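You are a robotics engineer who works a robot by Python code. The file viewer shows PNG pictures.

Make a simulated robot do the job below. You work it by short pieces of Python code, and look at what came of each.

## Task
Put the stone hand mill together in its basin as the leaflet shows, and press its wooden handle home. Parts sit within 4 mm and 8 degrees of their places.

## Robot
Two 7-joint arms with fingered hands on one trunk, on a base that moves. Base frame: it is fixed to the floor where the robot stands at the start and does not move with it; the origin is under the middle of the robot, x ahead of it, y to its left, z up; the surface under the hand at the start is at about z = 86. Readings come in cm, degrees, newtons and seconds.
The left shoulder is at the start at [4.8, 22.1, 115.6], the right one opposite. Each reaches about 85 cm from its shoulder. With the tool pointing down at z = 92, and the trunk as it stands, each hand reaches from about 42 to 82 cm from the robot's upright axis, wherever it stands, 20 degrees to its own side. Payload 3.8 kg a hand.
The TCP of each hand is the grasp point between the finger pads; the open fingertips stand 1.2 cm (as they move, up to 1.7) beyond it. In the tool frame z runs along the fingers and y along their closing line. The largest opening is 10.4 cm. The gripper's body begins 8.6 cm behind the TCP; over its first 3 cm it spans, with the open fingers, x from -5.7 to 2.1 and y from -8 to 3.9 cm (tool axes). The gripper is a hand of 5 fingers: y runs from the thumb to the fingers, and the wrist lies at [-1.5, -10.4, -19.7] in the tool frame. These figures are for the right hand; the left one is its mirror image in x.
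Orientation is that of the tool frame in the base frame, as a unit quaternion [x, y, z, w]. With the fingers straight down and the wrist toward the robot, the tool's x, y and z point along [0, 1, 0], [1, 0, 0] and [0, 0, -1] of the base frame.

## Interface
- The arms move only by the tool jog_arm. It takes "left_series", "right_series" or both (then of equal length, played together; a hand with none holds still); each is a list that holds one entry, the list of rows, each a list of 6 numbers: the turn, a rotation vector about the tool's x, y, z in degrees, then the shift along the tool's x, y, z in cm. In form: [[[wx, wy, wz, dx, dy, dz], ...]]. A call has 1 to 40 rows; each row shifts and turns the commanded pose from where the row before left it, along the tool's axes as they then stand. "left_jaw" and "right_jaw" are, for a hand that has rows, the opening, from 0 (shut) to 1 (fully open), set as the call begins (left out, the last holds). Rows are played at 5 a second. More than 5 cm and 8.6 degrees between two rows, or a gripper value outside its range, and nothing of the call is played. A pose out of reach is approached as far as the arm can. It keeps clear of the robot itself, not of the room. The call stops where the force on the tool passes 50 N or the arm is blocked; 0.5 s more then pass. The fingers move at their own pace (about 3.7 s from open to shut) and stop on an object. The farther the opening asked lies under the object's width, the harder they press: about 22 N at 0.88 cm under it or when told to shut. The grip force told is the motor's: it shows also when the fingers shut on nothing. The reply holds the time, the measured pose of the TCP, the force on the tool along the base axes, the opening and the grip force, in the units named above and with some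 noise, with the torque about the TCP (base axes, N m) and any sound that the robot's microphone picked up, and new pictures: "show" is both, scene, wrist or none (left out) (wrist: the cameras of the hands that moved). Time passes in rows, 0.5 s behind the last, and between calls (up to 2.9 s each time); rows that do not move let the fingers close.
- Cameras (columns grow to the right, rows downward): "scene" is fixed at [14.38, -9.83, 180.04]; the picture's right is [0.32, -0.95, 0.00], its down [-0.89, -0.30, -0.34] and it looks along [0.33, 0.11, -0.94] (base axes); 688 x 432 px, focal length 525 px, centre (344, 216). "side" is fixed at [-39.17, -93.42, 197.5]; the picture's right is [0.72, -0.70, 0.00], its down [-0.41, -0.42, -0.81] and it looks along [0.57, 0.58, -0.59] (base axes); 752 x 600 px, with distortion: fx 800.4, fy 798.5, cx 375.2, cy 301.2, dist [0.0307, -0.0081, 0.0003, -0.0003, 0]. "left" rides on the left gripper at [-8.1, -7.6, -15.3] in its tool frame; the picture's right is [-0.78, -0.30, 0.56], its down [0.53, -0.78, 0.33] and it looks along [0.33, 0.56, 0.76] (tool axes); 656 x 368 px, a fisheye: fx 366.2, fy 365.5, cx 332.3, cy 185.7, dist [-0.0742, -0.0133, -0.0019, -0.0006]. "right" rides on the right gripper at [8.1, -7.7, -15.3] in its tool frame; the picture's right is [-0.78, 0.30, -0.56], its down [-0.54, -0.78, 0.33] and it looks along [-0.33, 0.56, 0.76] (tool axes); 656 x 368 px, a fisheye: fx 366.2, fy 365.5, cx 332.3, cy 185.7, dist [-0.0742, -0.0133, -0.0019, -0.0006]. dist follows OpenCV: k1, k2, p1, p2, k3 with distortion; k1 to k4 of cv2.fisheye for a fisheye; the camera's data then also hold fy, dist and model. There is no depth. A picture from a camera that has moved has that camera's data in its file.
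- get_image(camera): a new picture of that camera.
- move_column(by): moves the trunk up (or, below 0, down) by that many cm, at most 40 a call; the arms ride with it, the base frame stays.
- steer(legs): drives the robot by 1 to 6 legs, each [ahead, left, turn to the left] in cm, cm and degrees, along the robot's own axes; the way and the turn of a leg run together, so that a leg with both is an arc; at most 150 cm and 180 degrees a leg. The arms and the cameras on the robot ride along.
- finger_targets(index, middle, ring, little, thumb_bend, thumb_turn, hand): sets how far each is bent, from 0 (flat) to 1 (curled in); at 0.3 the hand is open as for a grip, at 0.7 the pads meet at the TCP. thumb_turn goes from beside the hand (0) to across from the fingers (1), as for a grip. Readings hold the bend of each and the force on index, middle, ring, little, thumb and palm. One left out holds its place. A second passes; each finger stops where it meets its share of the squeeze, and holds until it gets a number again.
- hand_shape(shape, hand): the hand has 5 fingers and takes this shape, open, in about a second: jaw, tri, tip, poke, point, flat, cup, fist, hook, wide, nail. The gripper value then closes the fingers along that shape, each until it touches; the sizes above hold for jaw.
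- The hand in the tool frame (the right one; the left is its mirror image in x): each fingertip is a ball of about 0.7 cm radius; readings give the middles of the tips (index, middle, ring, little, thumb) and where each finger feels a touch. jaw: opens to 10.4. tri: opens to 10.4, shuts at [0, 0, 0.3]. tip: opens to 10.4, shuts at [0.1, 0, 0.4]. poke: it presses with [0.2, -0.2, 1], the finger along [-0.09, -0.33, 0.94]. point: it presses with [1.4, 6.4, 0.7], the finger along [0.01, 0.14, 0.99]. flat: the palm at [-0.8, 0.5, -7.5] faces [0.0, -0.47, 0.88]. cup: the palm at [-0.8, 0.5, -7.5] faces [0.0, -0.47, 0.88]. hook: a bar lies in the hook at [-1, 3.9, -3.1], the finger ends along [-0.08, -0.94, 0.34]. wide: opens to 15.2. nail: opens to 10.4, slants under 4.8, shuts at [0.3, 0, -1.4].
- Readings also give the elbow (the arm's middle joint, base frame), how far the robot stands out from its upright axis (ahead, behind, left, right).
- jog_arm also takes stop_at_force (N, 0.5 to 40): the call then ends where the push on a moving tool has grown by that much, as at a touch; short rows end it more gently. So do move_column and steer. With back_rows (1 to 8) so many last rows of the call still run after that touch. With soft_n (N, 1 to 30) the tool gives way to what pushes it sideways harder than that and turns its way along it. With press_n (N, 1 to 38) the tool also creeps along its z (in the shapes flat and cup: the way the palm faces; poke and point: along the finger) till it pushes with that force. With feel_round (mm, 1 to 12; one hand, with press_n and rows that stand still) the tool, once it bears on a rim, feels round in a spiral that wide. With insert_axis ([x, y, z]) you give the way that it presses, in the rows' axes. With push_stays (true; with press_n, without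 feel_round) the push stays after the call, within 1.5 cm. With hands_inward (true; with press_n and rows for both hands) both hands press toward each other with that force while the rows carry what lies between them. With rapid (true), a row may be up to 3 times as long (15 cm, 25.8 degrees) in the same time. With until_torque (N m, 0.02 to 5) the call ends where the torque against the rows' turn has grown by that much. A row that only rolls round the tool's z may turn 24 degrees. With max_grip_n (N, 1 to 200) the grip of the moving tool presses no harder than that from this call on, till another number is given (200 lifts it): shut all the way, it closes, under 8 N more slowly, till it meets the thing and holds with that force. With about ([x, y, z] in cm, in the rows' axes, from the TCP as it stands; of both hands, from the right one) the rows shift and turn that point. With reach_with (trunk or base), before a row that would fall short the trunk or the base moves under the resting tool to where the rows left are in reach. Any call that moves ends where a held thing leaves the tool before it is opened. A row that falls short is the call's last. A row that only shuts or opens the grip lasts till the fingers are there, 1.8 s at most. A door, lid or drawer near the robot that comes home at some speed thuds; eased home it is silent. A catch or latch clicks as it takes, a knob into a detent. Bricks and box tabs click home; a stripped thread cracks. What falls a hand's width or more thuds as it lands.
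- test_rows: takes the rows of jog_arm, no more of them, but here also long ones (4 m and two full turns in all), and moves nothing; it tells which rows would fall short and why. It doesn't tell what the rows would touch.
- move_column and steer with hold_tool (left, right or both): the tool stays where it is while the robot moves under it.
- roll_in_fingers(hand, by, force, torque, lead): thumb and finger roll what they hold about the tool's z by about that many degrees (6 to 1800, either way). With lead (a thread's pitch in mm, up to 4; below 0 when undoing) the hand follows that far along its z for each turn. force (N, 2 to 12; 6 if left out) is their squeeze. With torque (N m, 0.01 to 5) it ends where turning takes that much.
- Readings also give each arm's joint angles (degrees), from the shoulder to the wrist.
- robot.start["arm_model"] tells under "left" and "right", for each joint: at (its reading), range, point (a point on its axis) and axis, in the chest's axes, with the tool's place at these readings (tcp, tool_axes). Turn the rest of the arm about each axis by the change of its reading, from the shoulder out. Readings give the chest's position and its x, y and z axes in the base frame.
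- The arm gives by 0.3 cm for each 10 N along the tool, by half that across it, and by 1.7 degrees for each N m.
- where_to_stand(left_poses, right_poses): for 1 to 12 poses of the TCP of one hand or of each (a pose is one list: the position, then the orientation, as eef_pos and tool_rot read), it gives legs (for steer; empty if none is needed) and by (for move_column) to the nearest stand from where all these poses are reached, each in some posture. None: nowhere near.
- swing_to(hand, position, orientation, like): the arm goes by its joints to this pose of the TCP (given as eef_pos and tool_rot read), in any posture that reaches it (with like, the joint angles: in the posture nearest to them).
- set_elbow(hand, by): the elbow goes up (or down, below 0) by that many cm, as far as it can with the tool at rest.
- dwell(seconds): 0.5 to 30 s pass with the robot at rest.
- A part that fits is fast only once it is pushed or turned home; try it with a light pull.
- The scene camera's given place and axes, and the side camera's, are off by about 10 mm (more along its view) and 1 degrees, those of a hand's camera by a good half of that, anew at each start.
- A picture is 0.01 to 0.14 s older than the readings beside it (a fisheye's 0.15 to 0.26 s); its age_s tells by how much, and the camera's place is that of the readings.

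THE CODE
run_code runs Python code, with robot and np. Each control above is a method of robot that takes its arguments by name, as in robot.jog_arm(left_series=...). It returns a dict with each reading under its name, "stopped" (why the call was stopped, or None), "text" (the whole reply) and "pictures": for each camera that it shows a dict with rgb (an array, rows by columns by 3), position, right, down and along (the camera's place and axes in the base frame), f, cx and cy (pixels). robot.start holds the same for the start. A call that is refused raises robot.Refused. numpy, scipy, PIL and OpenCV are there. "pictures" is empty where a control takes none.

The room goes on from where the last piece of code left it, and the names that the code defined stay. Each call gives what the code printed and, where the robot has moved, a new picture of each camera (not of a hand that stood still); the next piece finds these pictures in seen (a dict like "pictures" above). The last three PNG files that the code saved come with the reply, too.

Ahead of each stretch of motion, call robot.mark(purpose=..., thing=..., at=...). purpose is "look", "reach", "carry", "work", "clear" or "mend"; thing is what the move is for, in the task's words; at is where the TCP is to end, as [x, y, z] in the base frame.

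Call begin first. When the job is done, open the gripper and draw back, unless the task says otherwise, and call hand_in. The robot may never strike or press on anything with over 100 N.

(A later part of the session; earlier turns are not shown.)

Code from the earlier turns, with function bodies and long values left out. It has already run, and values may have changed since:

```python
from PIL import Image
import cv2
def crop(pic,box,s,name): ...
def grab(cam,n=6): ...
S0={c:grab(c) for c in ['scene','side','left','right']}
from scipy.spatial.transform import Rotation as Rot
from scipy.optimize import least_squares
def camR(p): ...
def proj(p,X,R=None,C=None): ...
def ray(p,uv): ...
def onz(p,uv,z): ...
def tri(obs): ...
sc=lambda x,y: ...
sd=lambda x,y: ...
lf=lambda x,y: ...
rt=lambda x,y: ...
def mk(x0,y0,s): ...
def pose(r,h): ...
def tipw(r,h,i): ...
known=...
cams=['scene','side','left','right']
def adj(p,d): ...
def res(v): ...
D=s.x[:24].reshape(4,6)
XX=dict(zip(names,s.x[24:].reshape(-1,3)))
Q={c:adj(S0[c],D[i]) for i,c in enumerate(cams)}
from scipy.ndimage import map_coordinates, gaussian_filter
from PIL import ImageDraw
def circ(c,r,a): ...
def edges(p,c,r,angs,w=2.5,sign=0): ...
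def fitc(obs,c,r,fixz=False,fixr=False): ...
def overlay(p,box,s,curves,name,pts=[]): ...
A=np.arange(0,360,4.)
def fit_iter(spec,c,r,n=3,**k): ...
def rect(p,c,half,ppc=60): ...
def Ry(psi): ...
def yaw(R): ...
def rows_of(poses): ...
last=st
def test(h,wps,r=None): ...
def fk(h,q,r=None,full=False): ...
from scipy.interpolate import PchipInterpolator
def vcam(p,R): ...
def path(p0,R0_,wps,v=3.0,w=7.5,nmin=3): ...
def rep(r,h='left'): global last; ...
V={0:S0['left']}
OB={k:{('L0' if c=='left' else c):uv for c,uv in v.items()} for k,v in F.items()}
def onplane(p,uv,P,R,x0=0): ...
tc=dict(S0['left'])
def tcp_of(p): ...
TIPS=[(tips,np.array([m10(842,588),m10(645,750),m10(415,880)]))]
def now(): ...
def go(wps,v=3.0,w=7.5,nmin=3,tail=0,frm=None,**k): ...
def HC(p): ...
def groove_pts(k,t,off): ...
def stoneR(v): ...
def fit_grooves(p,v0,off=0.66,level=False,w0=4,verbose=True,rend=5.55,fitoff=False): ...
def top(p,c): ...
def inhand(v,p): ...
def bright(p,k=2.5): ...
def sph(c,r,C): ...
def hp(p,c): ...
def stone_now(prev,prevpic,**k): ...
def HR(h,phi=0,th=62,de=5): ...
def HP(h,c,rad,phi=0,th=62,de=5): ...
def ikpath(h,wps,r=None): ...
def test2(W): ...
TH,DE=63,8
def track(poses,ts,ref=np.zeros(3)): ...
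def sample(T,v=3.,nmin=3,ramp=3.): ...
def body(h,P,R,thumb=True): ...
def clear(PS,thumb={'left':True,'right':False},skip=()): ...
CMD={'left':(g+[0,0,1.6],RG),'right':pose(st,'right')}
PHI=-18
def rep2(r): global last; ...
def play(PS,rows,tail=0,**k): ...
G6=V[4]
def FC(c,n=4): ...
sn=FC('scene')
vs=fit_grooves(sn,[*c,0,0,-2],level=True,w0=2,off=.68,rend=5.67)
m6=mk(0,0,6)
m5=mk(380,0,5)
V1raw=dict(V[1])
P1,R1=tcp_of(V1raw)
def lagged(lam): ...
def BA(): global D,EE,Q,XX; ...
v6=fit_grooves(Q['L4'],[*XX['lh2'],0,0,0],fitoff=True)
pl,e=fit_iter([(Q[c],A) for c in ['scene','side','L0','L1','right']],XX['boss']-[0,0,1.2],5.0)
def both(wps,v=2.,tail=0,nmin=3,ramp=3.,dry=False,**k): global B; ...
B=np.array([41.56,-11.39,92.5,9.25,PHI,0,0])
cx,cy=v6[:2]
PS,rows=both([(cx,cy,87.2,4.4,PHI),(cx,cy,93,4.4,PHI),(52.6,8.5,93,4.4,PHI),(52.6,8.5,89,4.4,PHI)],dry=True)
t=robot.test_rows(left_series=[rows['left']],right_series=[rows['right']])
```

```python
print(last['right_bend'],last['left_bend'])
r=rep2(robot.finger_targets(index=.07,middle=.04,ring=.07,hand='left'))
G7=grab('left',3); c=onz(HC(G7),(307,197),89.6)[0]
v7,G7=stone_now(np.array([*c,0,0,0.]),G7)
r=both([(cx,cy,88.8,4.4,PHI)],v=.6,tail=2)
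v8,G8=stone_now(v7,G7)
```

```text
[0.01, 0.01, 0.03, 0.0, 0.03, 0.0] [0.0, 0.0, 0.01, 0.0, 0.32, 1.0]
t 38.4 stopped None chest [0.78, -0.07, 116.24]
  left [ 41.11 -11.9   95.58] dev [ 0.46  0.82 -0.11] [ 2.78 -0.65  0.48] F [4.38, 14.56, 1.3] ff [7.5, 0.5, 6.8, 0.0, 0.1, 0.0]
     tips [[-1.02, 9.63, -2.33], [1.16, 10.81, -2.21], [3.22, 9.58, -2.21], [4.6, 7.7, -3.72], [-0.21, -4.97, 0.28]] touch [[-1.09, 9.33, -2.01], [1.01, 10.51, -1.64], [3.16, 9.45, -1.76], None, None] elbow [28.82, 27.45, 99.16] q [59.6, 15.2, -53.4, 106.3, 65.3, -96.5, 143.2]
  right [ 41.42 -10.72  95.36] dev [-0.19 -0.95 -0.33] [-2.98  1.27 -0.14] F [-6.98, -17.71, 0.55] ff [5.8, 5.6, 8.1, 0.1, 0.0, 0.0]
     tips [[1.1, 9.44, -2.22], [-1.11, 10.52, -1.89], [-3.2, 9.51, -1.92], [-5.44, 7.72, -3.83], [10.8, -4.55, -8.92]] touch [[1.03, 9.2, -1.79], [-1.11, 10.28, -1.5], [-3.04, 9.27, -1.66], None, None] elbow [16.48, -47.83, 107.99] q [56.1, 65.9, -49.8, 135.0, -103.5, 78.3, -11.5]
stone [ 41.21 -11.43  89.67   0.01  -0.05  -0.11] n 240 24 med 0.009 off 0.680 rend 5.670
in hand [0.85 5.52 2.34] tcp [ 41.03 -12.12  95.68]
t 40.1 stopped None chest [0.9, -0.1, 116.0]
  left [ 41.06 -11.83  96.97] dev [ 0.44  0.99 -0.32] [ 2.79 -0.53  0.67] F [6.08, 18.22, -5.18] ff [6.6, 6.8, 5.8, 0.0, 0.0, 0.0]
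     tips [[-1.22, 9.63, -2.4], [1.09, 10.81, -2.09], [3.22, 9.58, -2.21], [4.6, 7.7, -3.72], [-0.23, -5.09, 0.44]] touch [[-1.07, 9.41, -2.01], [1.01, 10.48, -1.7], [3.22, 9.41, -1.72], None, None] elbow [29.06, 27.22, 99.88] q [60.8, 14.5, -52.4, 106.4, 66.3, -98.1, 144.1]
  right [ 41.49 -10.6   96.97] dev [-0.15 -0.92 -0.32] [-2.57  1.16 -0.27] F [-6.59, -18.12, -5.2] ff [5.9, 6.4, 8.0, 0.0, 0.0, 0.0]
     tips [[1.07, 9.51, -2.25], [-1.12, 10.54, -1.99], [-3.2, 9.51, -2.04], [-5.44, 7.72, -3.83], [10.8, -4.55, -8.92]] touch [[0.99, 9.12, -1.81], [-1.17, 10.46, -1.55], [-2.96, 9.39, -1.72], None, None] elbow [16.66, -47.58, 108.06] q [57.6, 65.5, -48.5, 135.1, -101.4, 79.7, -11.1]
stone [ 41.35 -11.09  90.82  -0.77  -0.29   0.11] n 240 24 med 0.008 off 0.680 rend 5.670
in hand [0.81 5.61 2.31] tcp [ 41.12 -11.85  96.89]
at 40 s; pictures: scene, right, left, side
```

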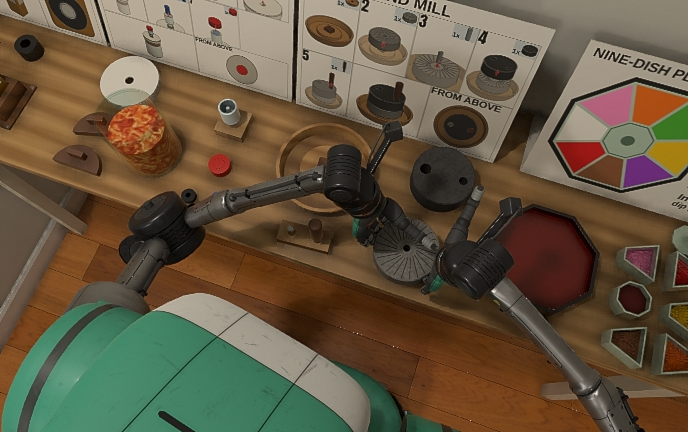

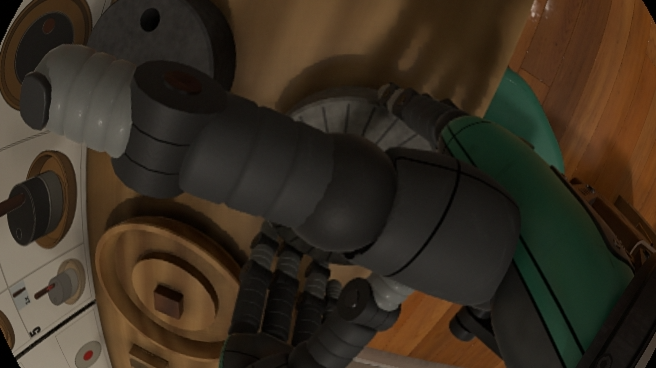

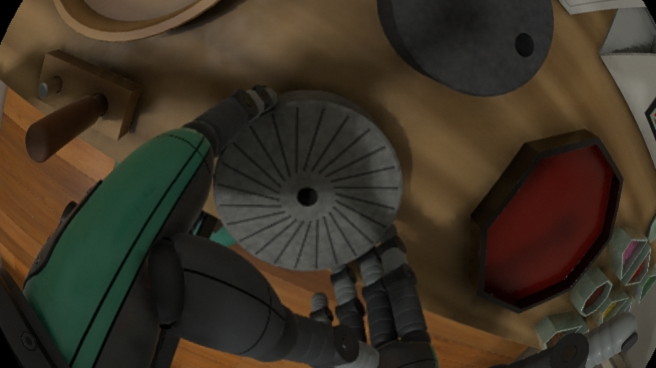

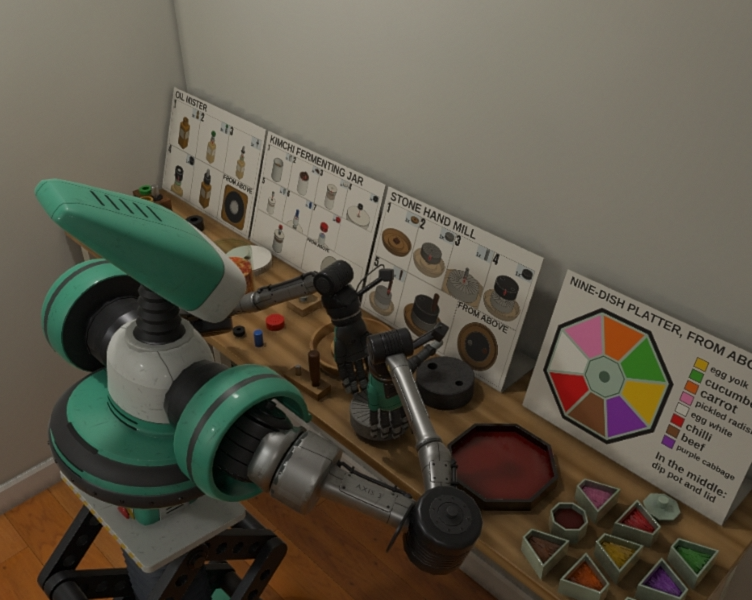

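```python
LP=np.array([XX[k] for k in('mBL','mBR','mTR','g1','g2','g3','ar3','ar4','hdot','fdot')]); lc=LP.mean(0); ln=np.linalg.svd(LP-lc)[2][2]
eu=XX['mBR']-XX['mBL']; eu-=ln*(eu@ln); eu/=np.linalg.norm(eu); ev=np.cross(ln,eu); ev*=-np.sign(ev[2])
def leaf(p,c,hw,hh,ppc):
    c=c-ln*((c-lc)@ln); U,W=np.meshgrid((np.arange(int(2*hw*ppc))+.5)/ppc-hw,(np.arange(int(2*hh*ppc))+.5)/ppc-hh)
    uv=proj(p,c+np.outer(U.ravel(),eu)+np.outer(W.ravel(),ev)).astype(np.float32)
    im=cv2.remap(p['rgb'],uv[:,0].reshape(U.shape),uv[:,1].reshape(U.shape),cv2.INTER_CUBIC).astype(float); return np.clip(im*235/np.percentile(im,98),0,255).astype(np.uint8)
Image.fromarray(np.hstack([leaf(Q[c],XX['ar3'],6,5,65) for c in('right','L1')])).save('a.png')
Image.fromarray(leaf(sn,(XX['mBL']+XX['mTR'])/2,22,16,34)).save('b.png')
Image.fromarray(np.hstack([leaf(Q['right'],XX['ar4'],6,6,60),leaf(Q['right'],(XX['hdot']+XX['fdot'])/2,6,6,60)])).save('c.png')
```

```text
at 40 s; pictures: a.png, b.png, c.png
```

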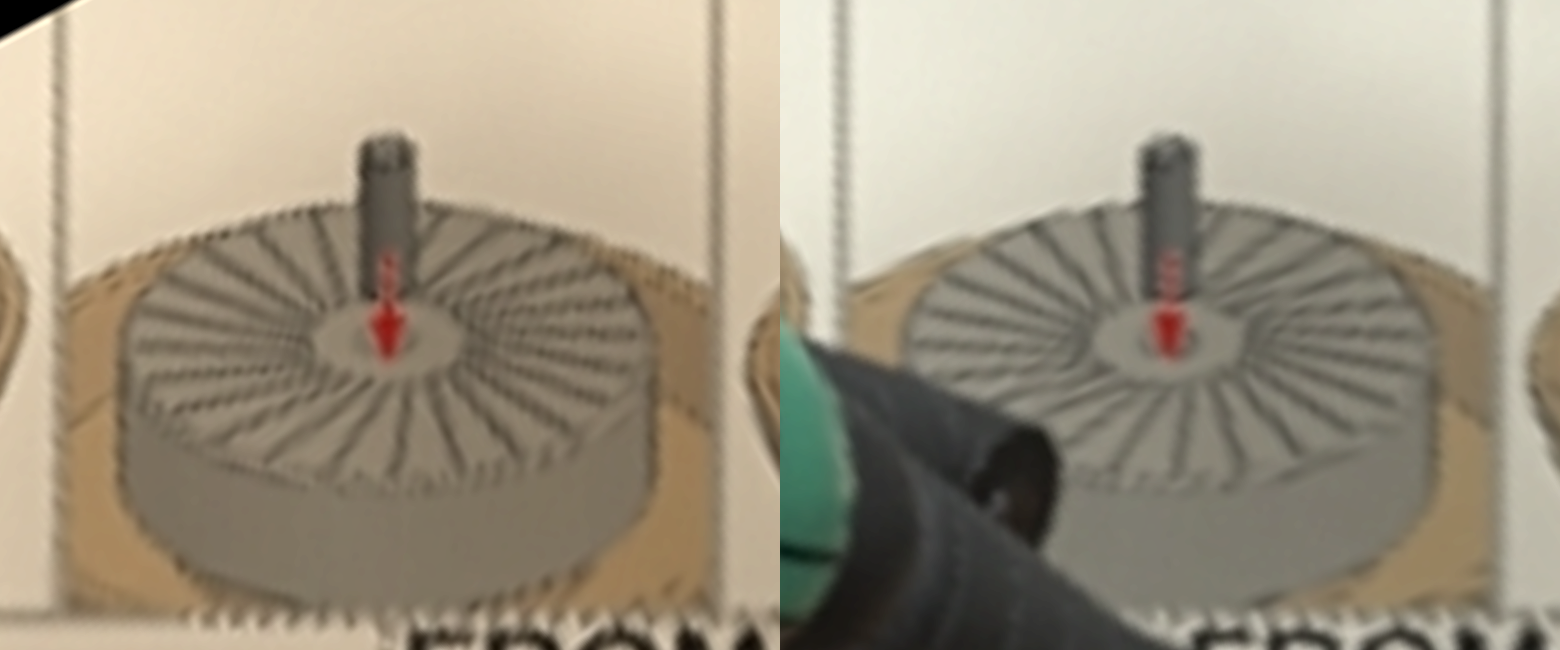

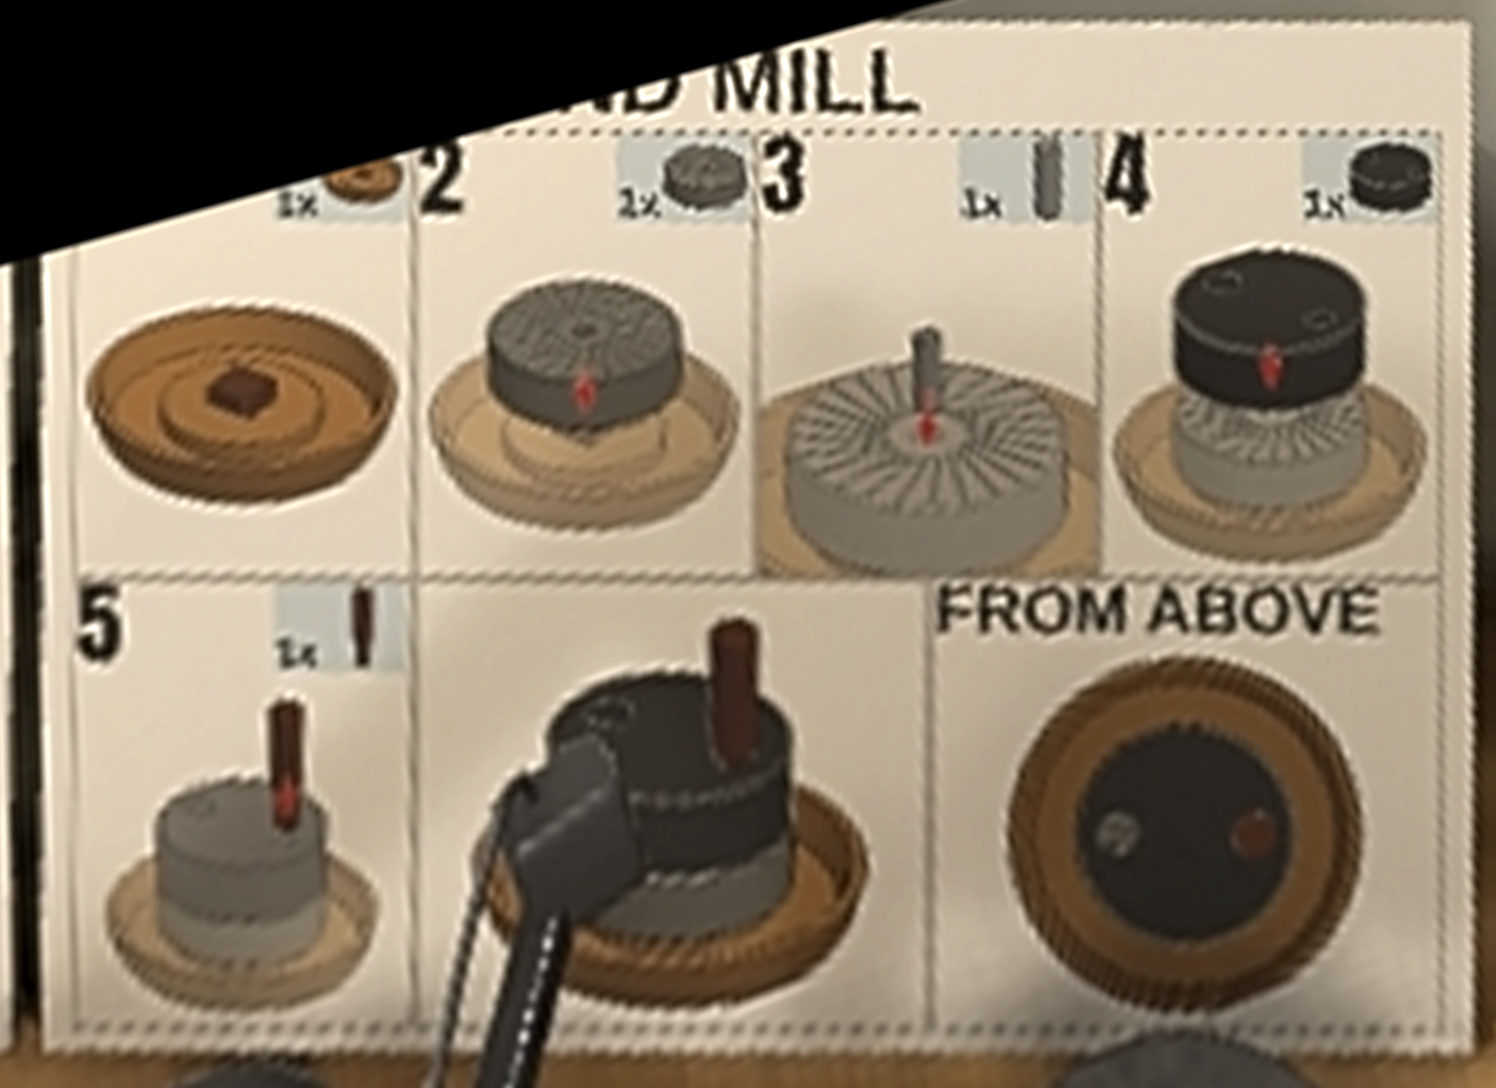

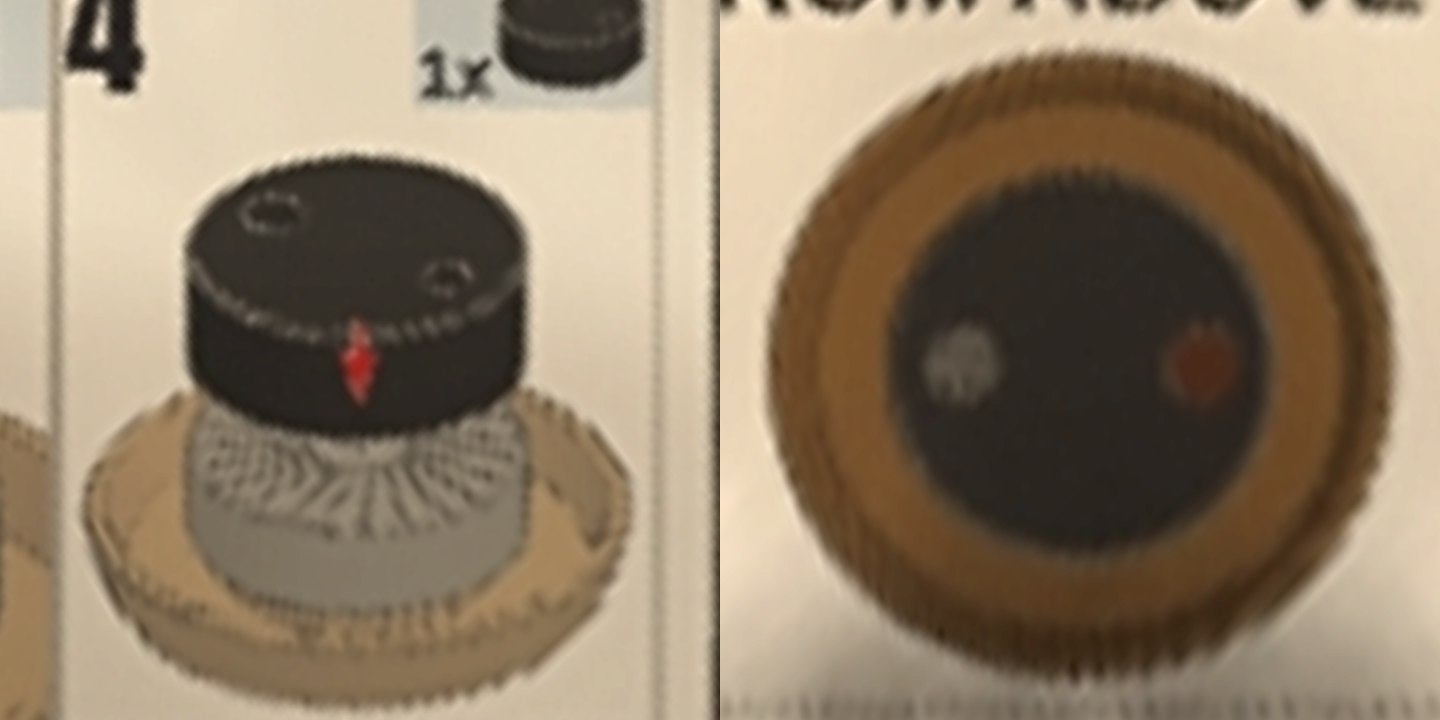

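```python
def sq_yaw(p):
    im=gaussian_filter(rect(p,XX['boss'],2.2,40).astype(float)[...,1],2); gy,gx=np.gradient(im); m=gx**2+gy**2
    z=(m*np.exp(4j*np.arctan2(-gy,gx))).sum(); return np.degrees(np.angle(z))/4
print([round(sq_yaw(Q[c]),1) for c in('scene','L0','L1')])
PH2=PHI+4.1; bx,by=52.58-.14,8.55-.18
wp=[(42.5,-10.5,92,4.4,PHI+.5,.2,0),(48,-5,93.2,4.4,PHI+2,.4,.1),(bx-.3,by-2,92.8,4.4,PH2,.7,.25),(bx,by,91.6,4.4,PH2,.7,.25)]
PS,rows=both(wp,dry=True); print(len(rows['left']),clear(PS,skip=('lower',)))
robot.mark(purpose='carry',thing='lower stone',at=HP('left',[bx,by,89.5],4.4,PH2,TH,DE)[0].tolist())
r=both(wp,v=2.,tail=2)
v9,G9=stone_now(v8,G8)
sn=FC('scene'); sdn=FC('side')
crop(bright(G9,1.8),(120,0,540,368),3,'a.png'); crop(bright(sdn,1.6),(290,280,420,400),9,'b.png')
```

```text
[np.float64(7.6), np.float64(3.6), np.float64(7.4)]
17 {'l-handle': (5.9, 8), 'l-upper': (7.3, 5), 'l-basin': (1.6, 17), 'r-handle': (6.6, 17), 'r-upper': (5.0, 8), 'r-basin': (1.5, 17), 'hands': (-1.8, 17)}
t 44.4 stopped None chest [0.9, 0.01, 116.22]
  left [52.37  7.92 99.91] dev [ 0.37  1.24 -0.16] [ 2.75 -0.27  0.67] F [4.56, 17.92, -4.35] ff [5.9, 7.2, 5.4, 0.0, 0.0, 0.1]
     tips [[-1.22, 9.63, -2.4], [1.04, 10.76, -1.98], [3.26, 9.43, -2.02], [4.6, 7.7, -3.72], [-0.22, -4.98, 0.39]] touch [[-1.13, 9.32, -1.96], [1.05, 10.53, -1.68], [3.13, 9.33, -1.66], None, None] elbow [27.39, 36.5, 102.99] q [63.2, 32.9, -37.0, 94.3, 77.2, -103.5, 120.9]
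  right [53.06  8.92 99.51] dev [ 0.27 -0.97 -0.6 ] [-2.87  0.87 -0.21] F [-4.33, -17.62, -5.82] ff [5.4, 6.2, 8.5, 0.0, 0.0, 0.0]
     tips [[1.12, 9.42, -2.07], [-1.02, 10.49, -1.94], [-3.2, 9.51, -2.04], [-5.44, 7.72, -3.83], [10.8, -4.55, -8.92]] touch [[1.01, 9.09, -1.67], [-1.11, 10.23, -1.48], [-2.97, 9.28, -1.83], None, None] elbow [31.63, -29.37, 107.08] q [77.3, 19.7, -62.5, 95.4, -111.7, 86.6, -10.6]
stone [52.63  8.46 93.58  1.18 -0.96  5.92] n 240 24 med 0.009 off 0.680 rend 5.670
in hand [0.65 5.75 2.53] tcp [52.32  7.79 99.85]
at 44 s; pictures: scene, right, left, side, a.png, b.png
```

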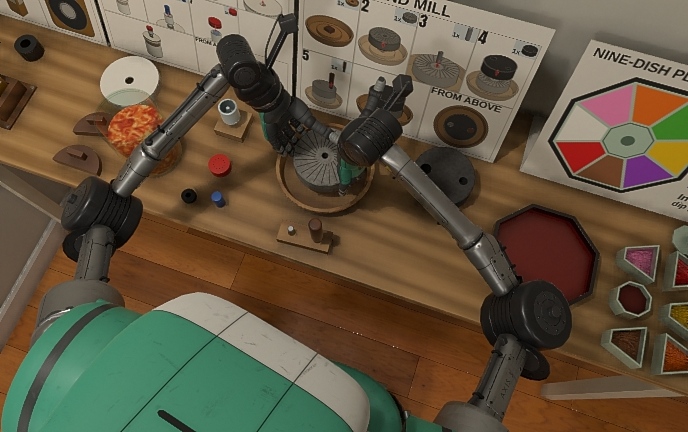

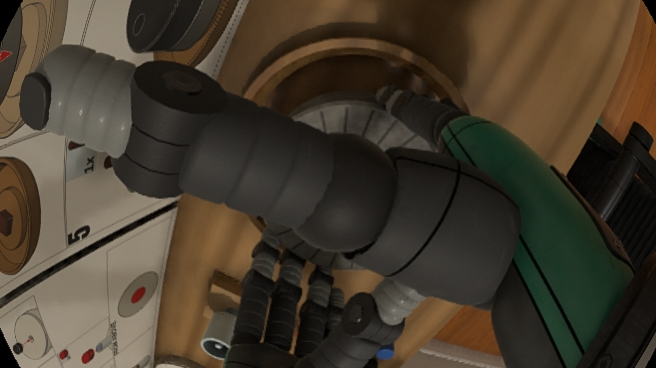

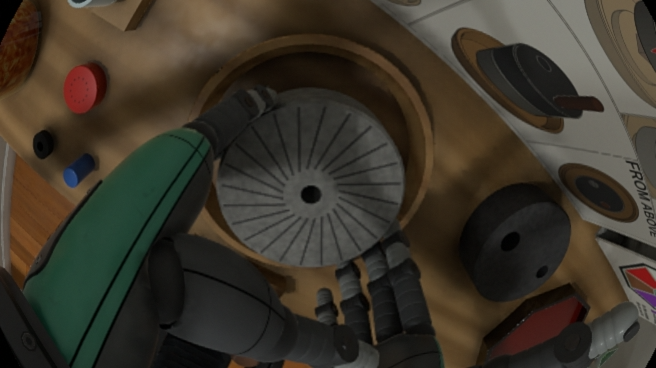

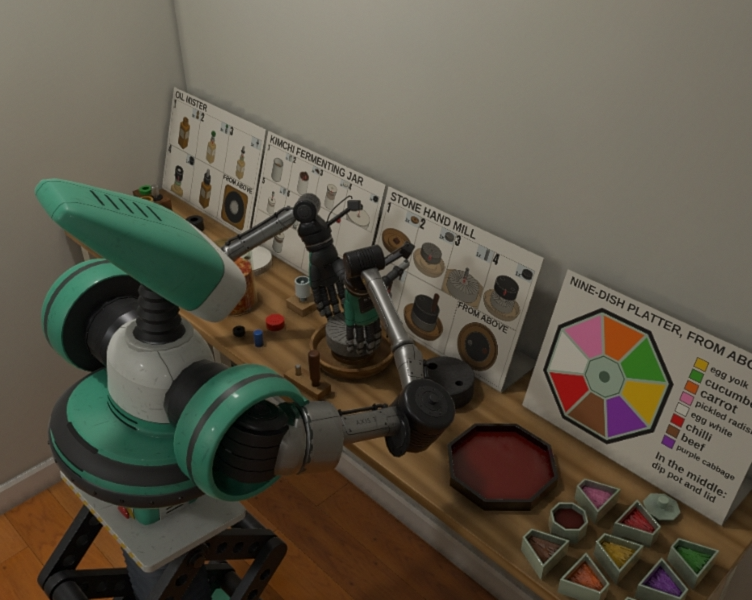

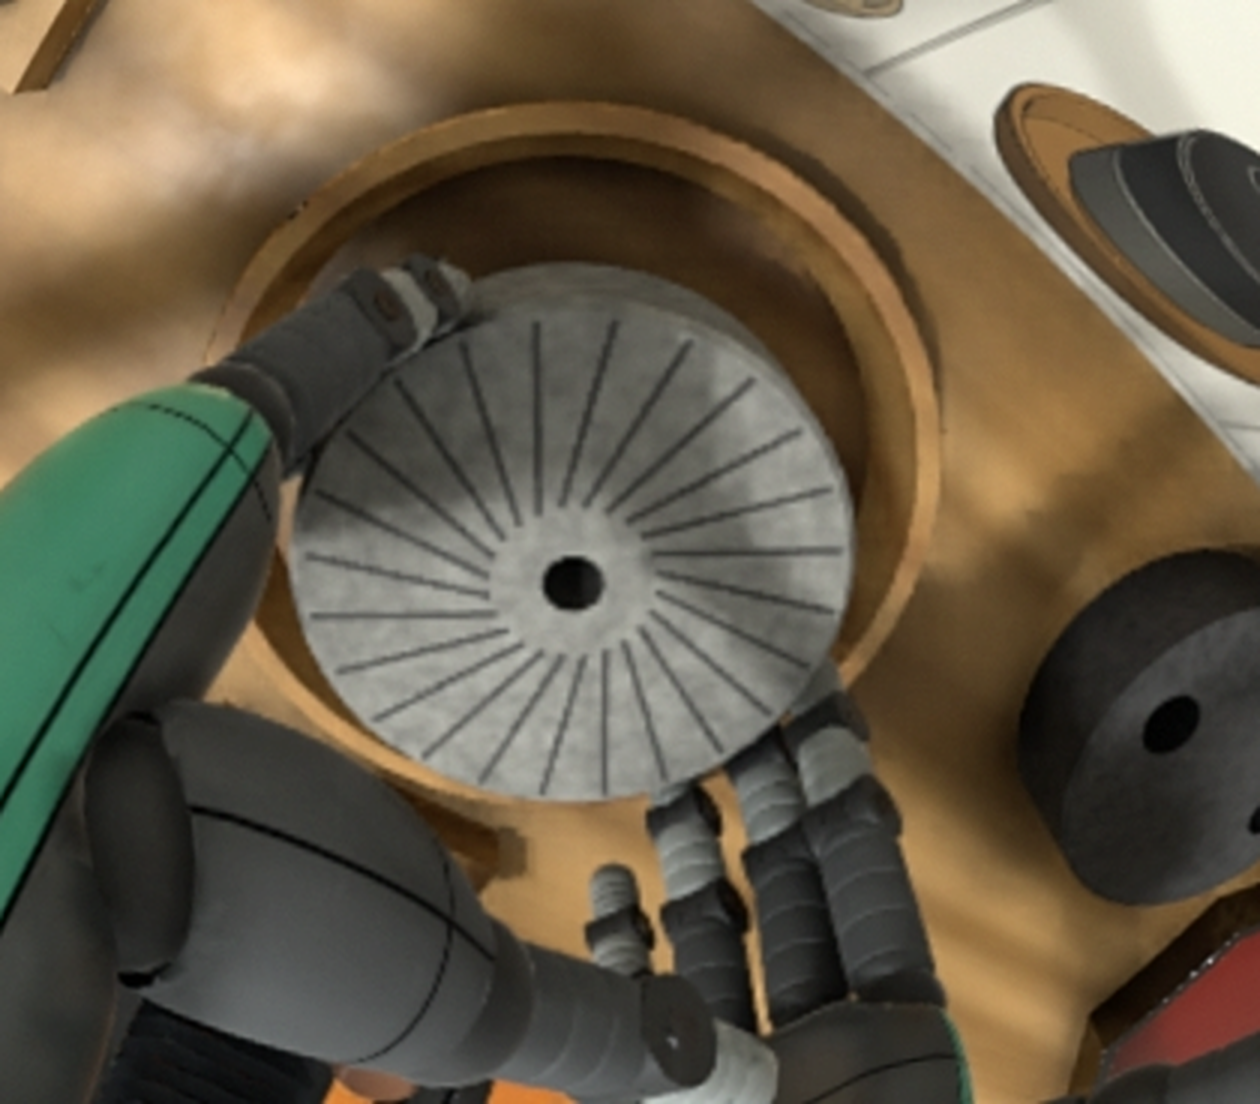

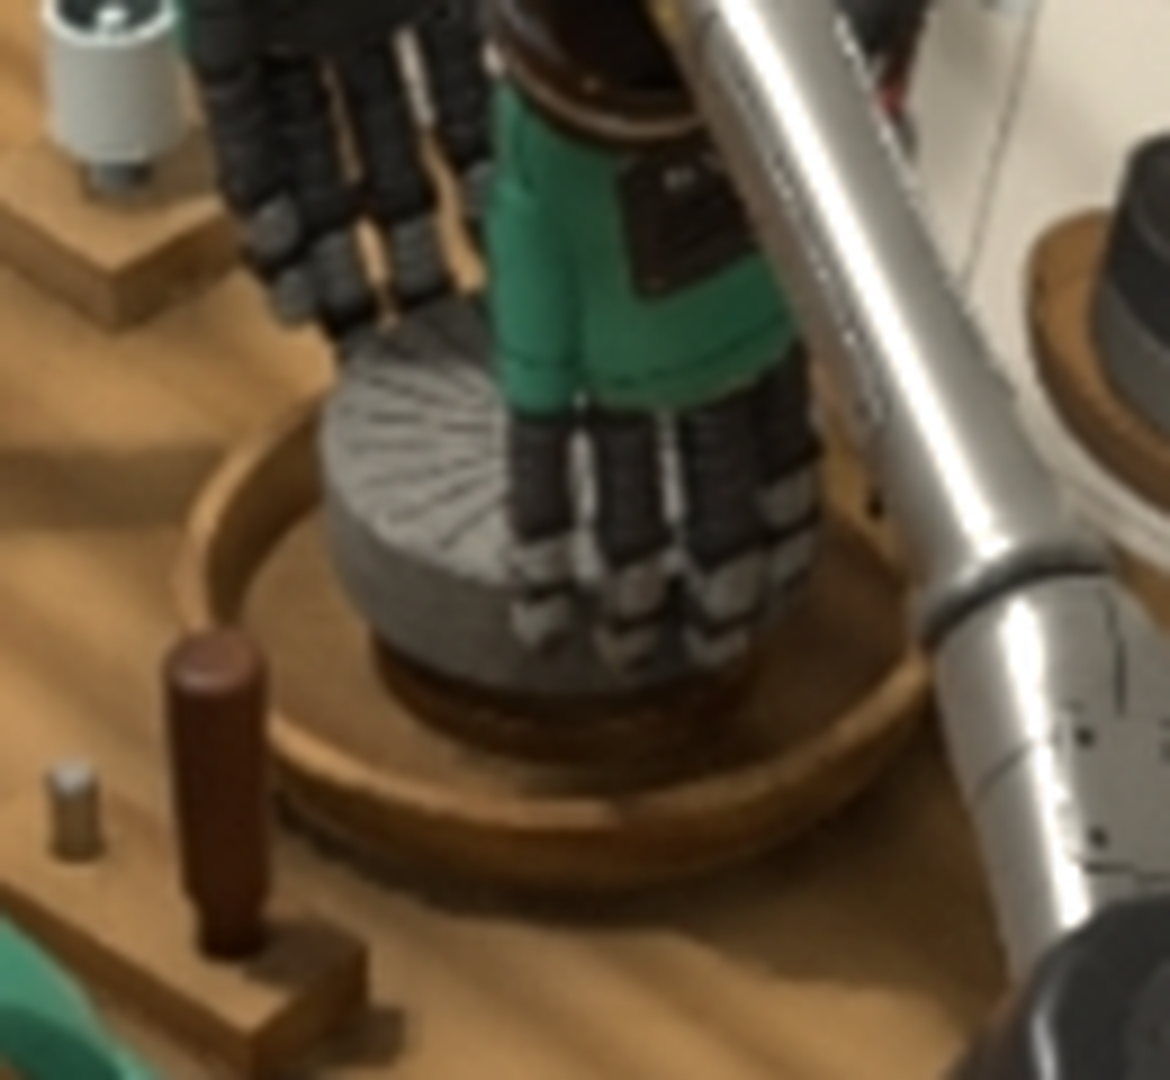

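```python
V[5]=G9
def blob(p,c,r,n=2):
    c=np.array(c,float)
    for w in(5,2.5,1.5):
        E=edges(p,c,r,np.arange(0,360,10.),w=w,sign=1); v,e=fitc([(p,E)],c,r,fixz=True); c[:2]=v[:2]; r=v[3]
    return c,r
p=HC(G9)
for k,rr in(('feed',1.05),('hhole',.85)):
    c,rad=blob(p,XX[k],rr); print(k,c-XX[k],rad); OB[k]['L5']=proj(p,c)[0]
OB['g2']['L5']=mk(120,0,3)(868,76)
c,rad=blob(sn,v9[:3],.65); print('scene',c,rad); OB['lh3']={'L5':proj(p,v9[:3])[0],'scene':proj(sn,c)[0]}
BA(); sn=FC('scene')
v9=fit_grooves(Q['L5'],v9,off=.68,rend=5.66)
pl,e=fit_iter([(Q[c],A) for c in ['scene','side','L0','L1','right']],XX['boss']-[0,0,1.2],5.0); print('plinth',pl,e)
def rimfit(obs,c,r,**k):
    for w in(3,2,1.5):
        O=[(p,edges(p,c,r,a,w=w,sign=1)) for p,a in obs]; v,e=fitc(O,c,r,**k); c=[v[0],v[1],c[2] if k.get('fixz') else v[2]]; r=r if k.get('fixr') else v[3]
    return np.r_[c,r],e,O
ri,e,O=rimfit([(Q[c],A) for c in('scene','L0','L1','L4','right')],[*pl[:2],89.4],9.0); print('rim',ri,e)
r5,e,O=rimfit([(Q['L5'],np.arange(-40,95,2.))],ri[:3],ri[3],fixz=True,fixr=True); print('rim in L5',r5,e)
overlay(bright(Q['L5'],1.8),(180,20,450,290),5,[circ(ri[:3],ri[3],A)],'a.png',[O[0][1]])
ims=[]
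for c in('L0','L1','right'):
    im=Image.fromarray(rect(bright(Q[c],2.2),XX['boss'],2.4,100)); d=ImageDraw.Draw(im)
    q=Rot.from_euler('z',4.3,degrees=True).apply([[1.4,1.4,0],[1.4,-1.4,0],[-1.4,-1.4,0],[-1.4,1.4,0],[1.4,1.4,0]])
    d.line([(240-100*y,240-100*x) for x,y,z in q],fill=(0,255,0)); ims.append(np.array(im))
Image.fromarray(np.hstack(ims)).save('b.png')
```

```text
feed [0.07 0.06 0.  ] 1.058015122593751
hhole [0.04 0.03 0.  ] 0.8100940344490207
scene [52.67  8.49 93.58] 0.6044342784690111
[[-0.53 -0.44 -0.33 -0.63  0.51 -2.03]
 [ 0.34 -0.2   0.38 -0.16 -0.83 -0.27]
 [-0.17  0.07  0.14  0.5  -0.38  1.28]
 [-0.24 -0.26 -0.21 -0.02 -0.03  1.05]]
[[-0.02  0.02 -0.05 -0.01  0.02 -0.01]
 [ 0.04 -0.02 -0.06  0.03 -0.05  0.05]
 [-0.05  0.06  0.04 -0.01  0.03  0.02]
 [ 0.02 -0.07  0.04 -0.01 -0.01 -0.05]
 [-0.01 -0.01  0.03 -0.    0.01 -0.  ]] -0.26384447129378386
boss [52.63  8.51 89.45] {'scene': [0.3, 0.3], 'side': [0.4, 0.1], 'L0': [0.2, 0.1], 'right': [-0.2, -0.4], 'L1': [0.0, 0.2]}
pin [38.24 10.11 90.22] {'scene': [0.2, -0.1], 'side': [0.0, -0.0], 'L0': [-0.1, 0.2], 'L1': [0.1, -0.1], 'L4': [-0.1, -0.1]}
handle [38.63  5.12 96.3 ] {'scene': [0.0, 0.4], 'side': [-0.1, 0.3], 'L1': [-0.4, 0.0], 'L4': [-0.1, 0.2]}
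feed [57.67 -9.96 90.64] {'scene': [0.1, 0.0], 'side': [-0.1, 0.1], 'L0': [-0.1, -0.0], 'right': [-0.1, 0.0], 'L1': [0.1, -0.1], 'L4': [0.1, -0.3], 'L5': [-0.1, 0.1]}
hhole [ 57.55 -17.34  90.66] {'scene': [0.0, -0.0], 'right': [0.0, -0.2], 'L1': [0.0, 0.1], 'L4': [-0.0, 0.3], 'side': [-0.0, -0.1], 'L5': [0.0, -0.1]}
holderFL [36.1  12.38 87.69] {'scene': [-0.1, -0.2], 'side': [0.0, 0.2], 'L0': [0.1, 0.1]}
holderFR [36.82  2.49 87.79] {'scene': [-0.4, -0.0], 'side': [-0.0, 0.1], 'L1': [-0.1, -0.2]}
mBL [65.32 19.83 86.43] {'scene': [0.1, -0.2], 'L0': [0.1, 0.2], 'side': [-0.2, -0.2], 'right': [0.2, -0.0]}
mBR [ 65.34 -22.32  86.43] {'scene': [0.3, -0.5], 'right': [0.1, 0.3], 'side': [-0.4, 0.3], 'L0': [0.3, -1.4], 'L1': [0.0, -0.0], 'L4': [-0.7, -0.1]}
nBL [ 65.41 -27.84  86.33] {'scene': [0.1, 0.4], 'right': [-0.5, -0.1], 'side': [0.1, 0.5], 'L1': [-1.0, -0.3], 'L4': [-0.2, 0.1]}
lhole [ 42.05 -12.47  89.58] {'scene': [-0.0, 0.2], 'right': [0.1, 0.1], 'L1': [-0.0, 0.1], 'L2': [-0.1, 0.0]}
lh2 [ 41.21 -11.28  89.59] {'L4': [0.0, 0.0], 'scene': [-0.1, 0.0]}
lh3 [52.65  8.47 93.64] {'L5': [-0.0, -0.0], 'scene': [0.0, -0.0]}
stone [52.64  8.46 93.62  1.17 -0.94  5.86] n 240 24 med 0.009 off 0.680 rend 5.660
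plinth [52.57  8.59 88.22  4.96] 0.024460081176735038
rim [52.59  8.59 89.26  8.87] 0.021746588886736085
rim in L5 [52.64  8.61 89.26  8.87] 0.008294788925550023
at 44 s; pictures: a.png, b.png
```

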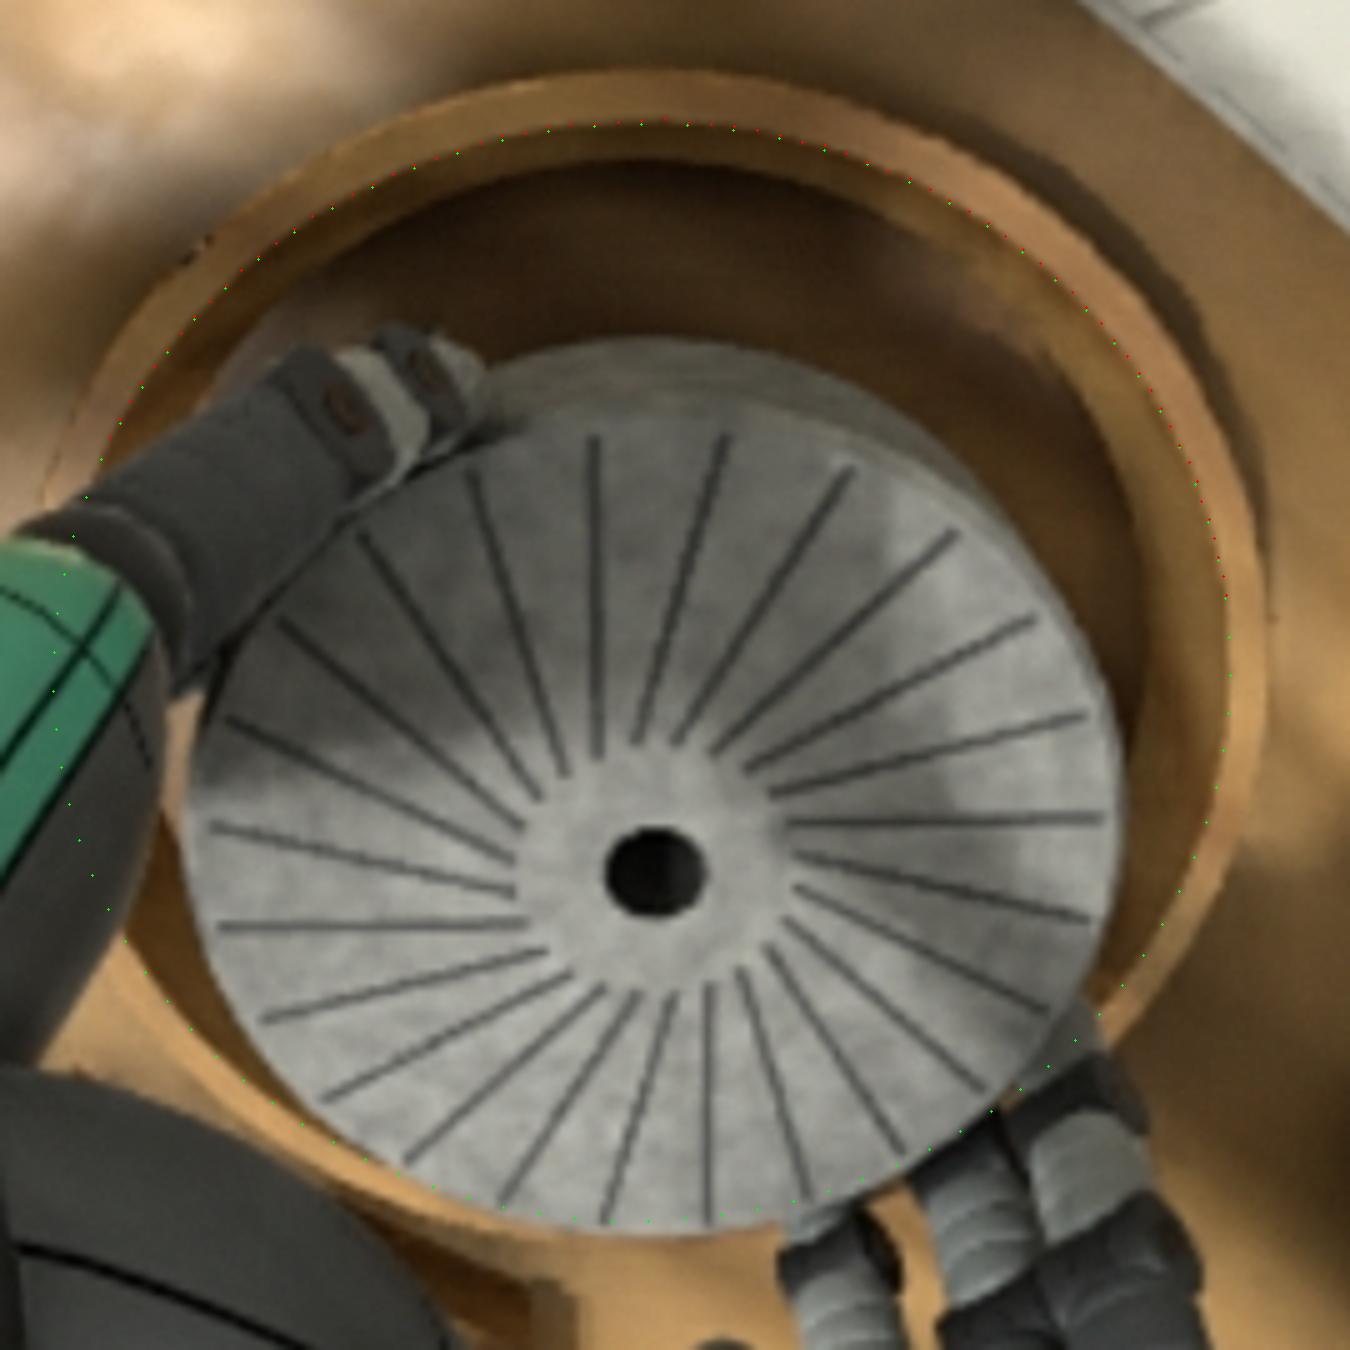

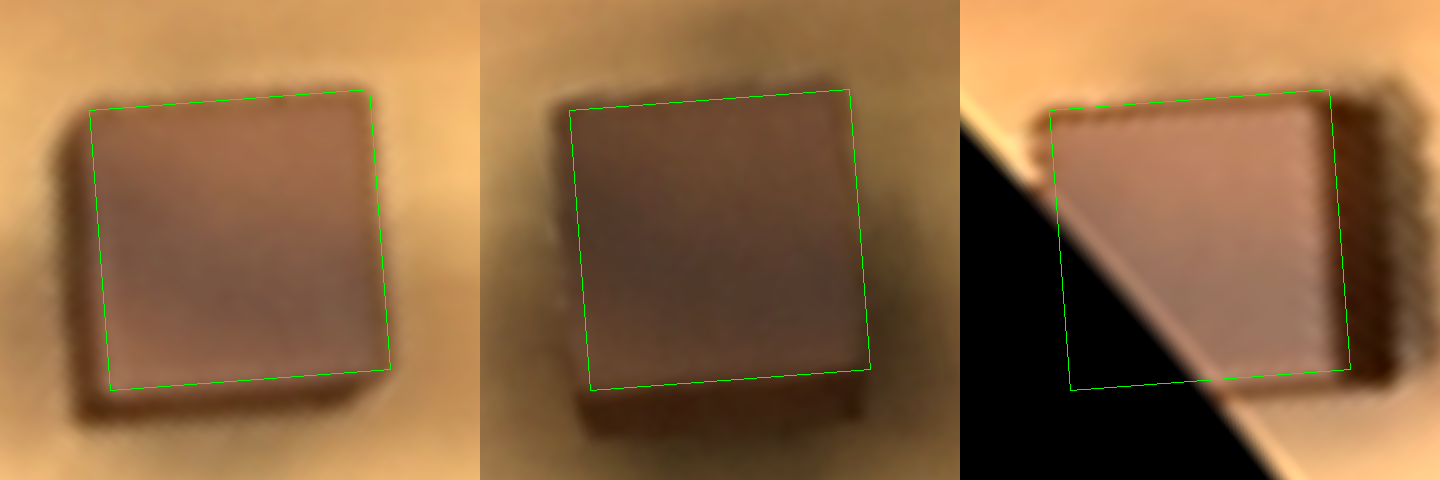

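```python
b=B.copy(); t=b+[-.05,.10,0,0,-1.5,-1.1,.9]
w1=t.copy(); w1[2]=91.15; w2=t.copy(); w2[2]=89.25
r=both([w1,w2],v=.3,ramp=1.,stop_at_force=5.5,tail=2)
v10,G10=stone_now(v9,G9)
```

```text
t 45.9 stopped stopped in row 5 (right hand): the force on the tool changed by as much as was asked; the commanded pose now lies on the row's line, as far along as the tool got chest [0.85, 0.19, 116.18]
  left [52.56  8.55 99.25] dev [0.52 1.59 1.49] [ 4.12 -0.56  1.05] F [2.4, 9.8, -2.3] ff [5.6, 0.0, 4.5, 0.0, 0.0, 0.1]
     tips [[-1.19, 9.24, -2.0], [0.96, 10.73, -2.01], [3.29, 9.26, -1.73], [4.6, 7.7, -3.72], [-0.22, -4.98, 0.39]] touch [[-1.21, 9.0, -1.61], None, [3.05, 9.0, -1.24], None, None] elbow [26.8, 36.48, 103.42] q [63.2, 33.1, -37.2, 92.2, 77.6, -103.8, 118.2]
  right [52.95  8.79 98.98] dev [ 0.03 -1.35  1.26] [-4.27  0.99  0.04] F [-3.5, -9.7, -0.9] ff [2.4, 3.7, 4.9, 0.1, 0.0, 0.1]
     tips [[0.91, 9.01, -1.72], [-1.14, 10.06, -1.48], [-3.14, 8.98, -1.55], [-5.44, 7.72, -3.83], [10.8, -4.55, -8.92]] touch [[0.82, 8.65, -1.14], [-1.27, 9.85, -1.02], [-2.98, 8.82, -1.23], None, None] elbow [31.93, -28.97, 107.47] q [78.3, 18.5, -63.7, 94.0, -112.0, 88.5, -9.2]
   ["stopped in row 5 (right hand): the force on the tool changed by as much as was asked; the commanded pose now lies on the row's line, as far along as the tool got"]
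stone [52.62  8.68 93.21 -1.24  0.11  5.09] n 240 24 med 0.009 off 0.680 rend 5.670
in hand [0.62 5.29 2.84] tcp [52.51  8.48 99.24]
at 46 s; pictures: scene, right, left, side
```

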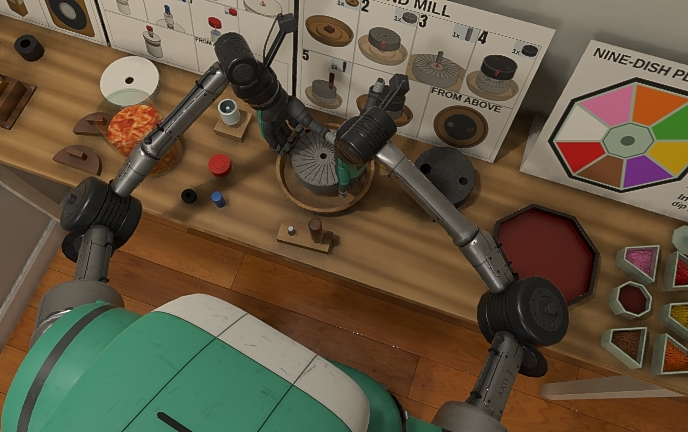

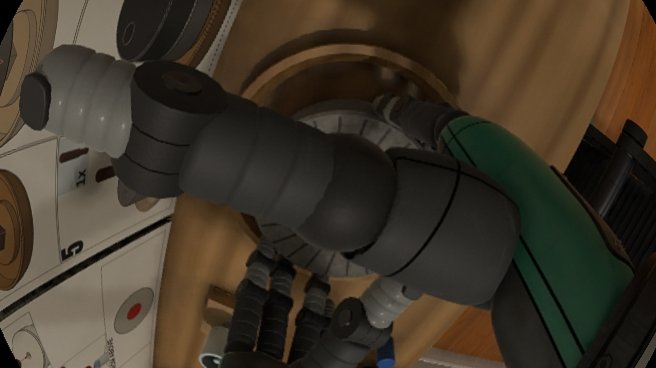

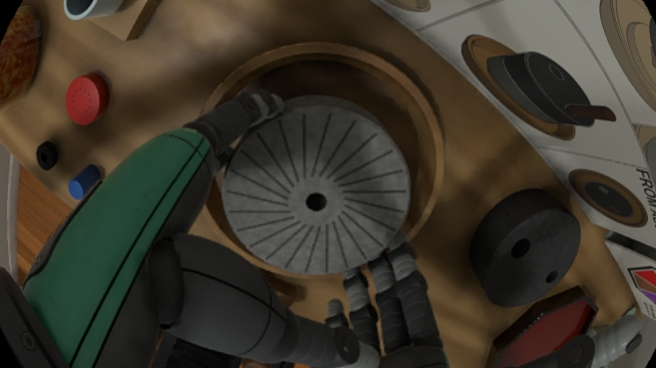

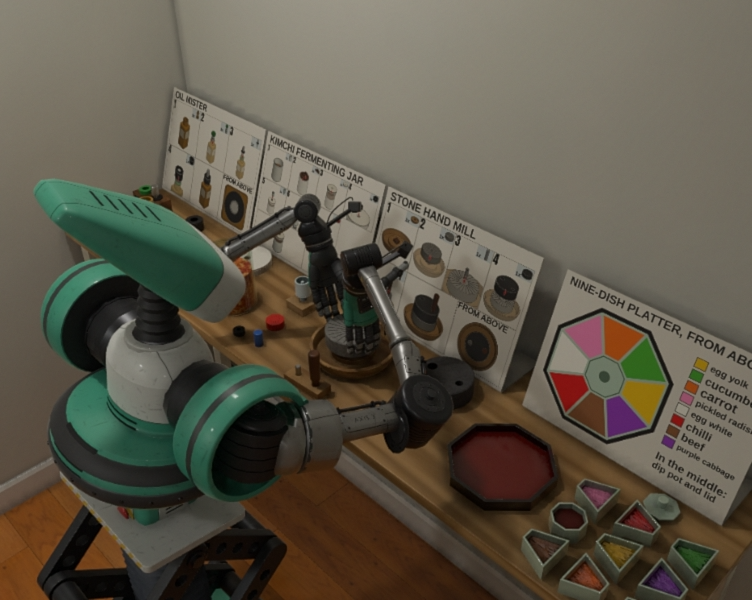

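```python
def getcmd(h):
    key=h+' fingertips at the last pose, as now bent (base frame)'
    def q(row): return np.array(robot.test_rows(**{h+'_series':[[row]]})[key],float)
    t0=q([0,0,0,0,0,0.]); M=np.array([(q([0,0,0,*(100*e)])-t0).mean(0)/100 for e in np.eye(3)]).T
    U,_,Vt=np.linalg.svd(M); R=Rot.from_matrix(U@Vt); return (t0-R.apply(last[h+'_fingertips'])).mean(0),R
NC={h:getcmd(h) for h in CMD}
for h in CMD: print(h,NC[h][0]-CMD[h][0],np.degrees((NC[h][1]*CMD[h][1].inv()).as_rotvec()),'meas-cmd',pose(last,h)[0]-NC[h][0],np.degrees((pose(last,h)[1]*NC[h][1].inv()).as_rotvec()))
v10,G10=stone_now(v9,G9)
r5,e,O=rimfit([(HC(G10),np.arange(-40,95,2.))],ri[:3],ri[3],fixr=True); print('rim',r5,e)
sn=FC('scene'); print(blob(sn,[52.6,8.6,92.9],.62))
```

```text
left [0.3  1.13 1.69] [ 2.72 -0.32  0.73] meas-cmd [ 0.22  0.46 -0.2 ] [ 1.4  -0.25  0.32]
right [ 0.05 -0.98  1.44] [-2.59  0.5   0.11] meas-cmd [-0.02 -0.38 -0.18] [-1.68  0.48 -0.07]
stone [52.62  8.68 93.21 -1.24  0.12  5.09] n 240 24 med 0.010 off 0.680 rend 5.670
in hand [0.62 5.29 2.84] tcp [52.51  8.48 99.24]
rim [52.62  8.49 89.36  8.87] 0.009236168158128777
(array([52.8 ,  8.86, 92.9 ]), np.float64(0.6201206438241813))
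at 46 s; pictures: scene, side
```

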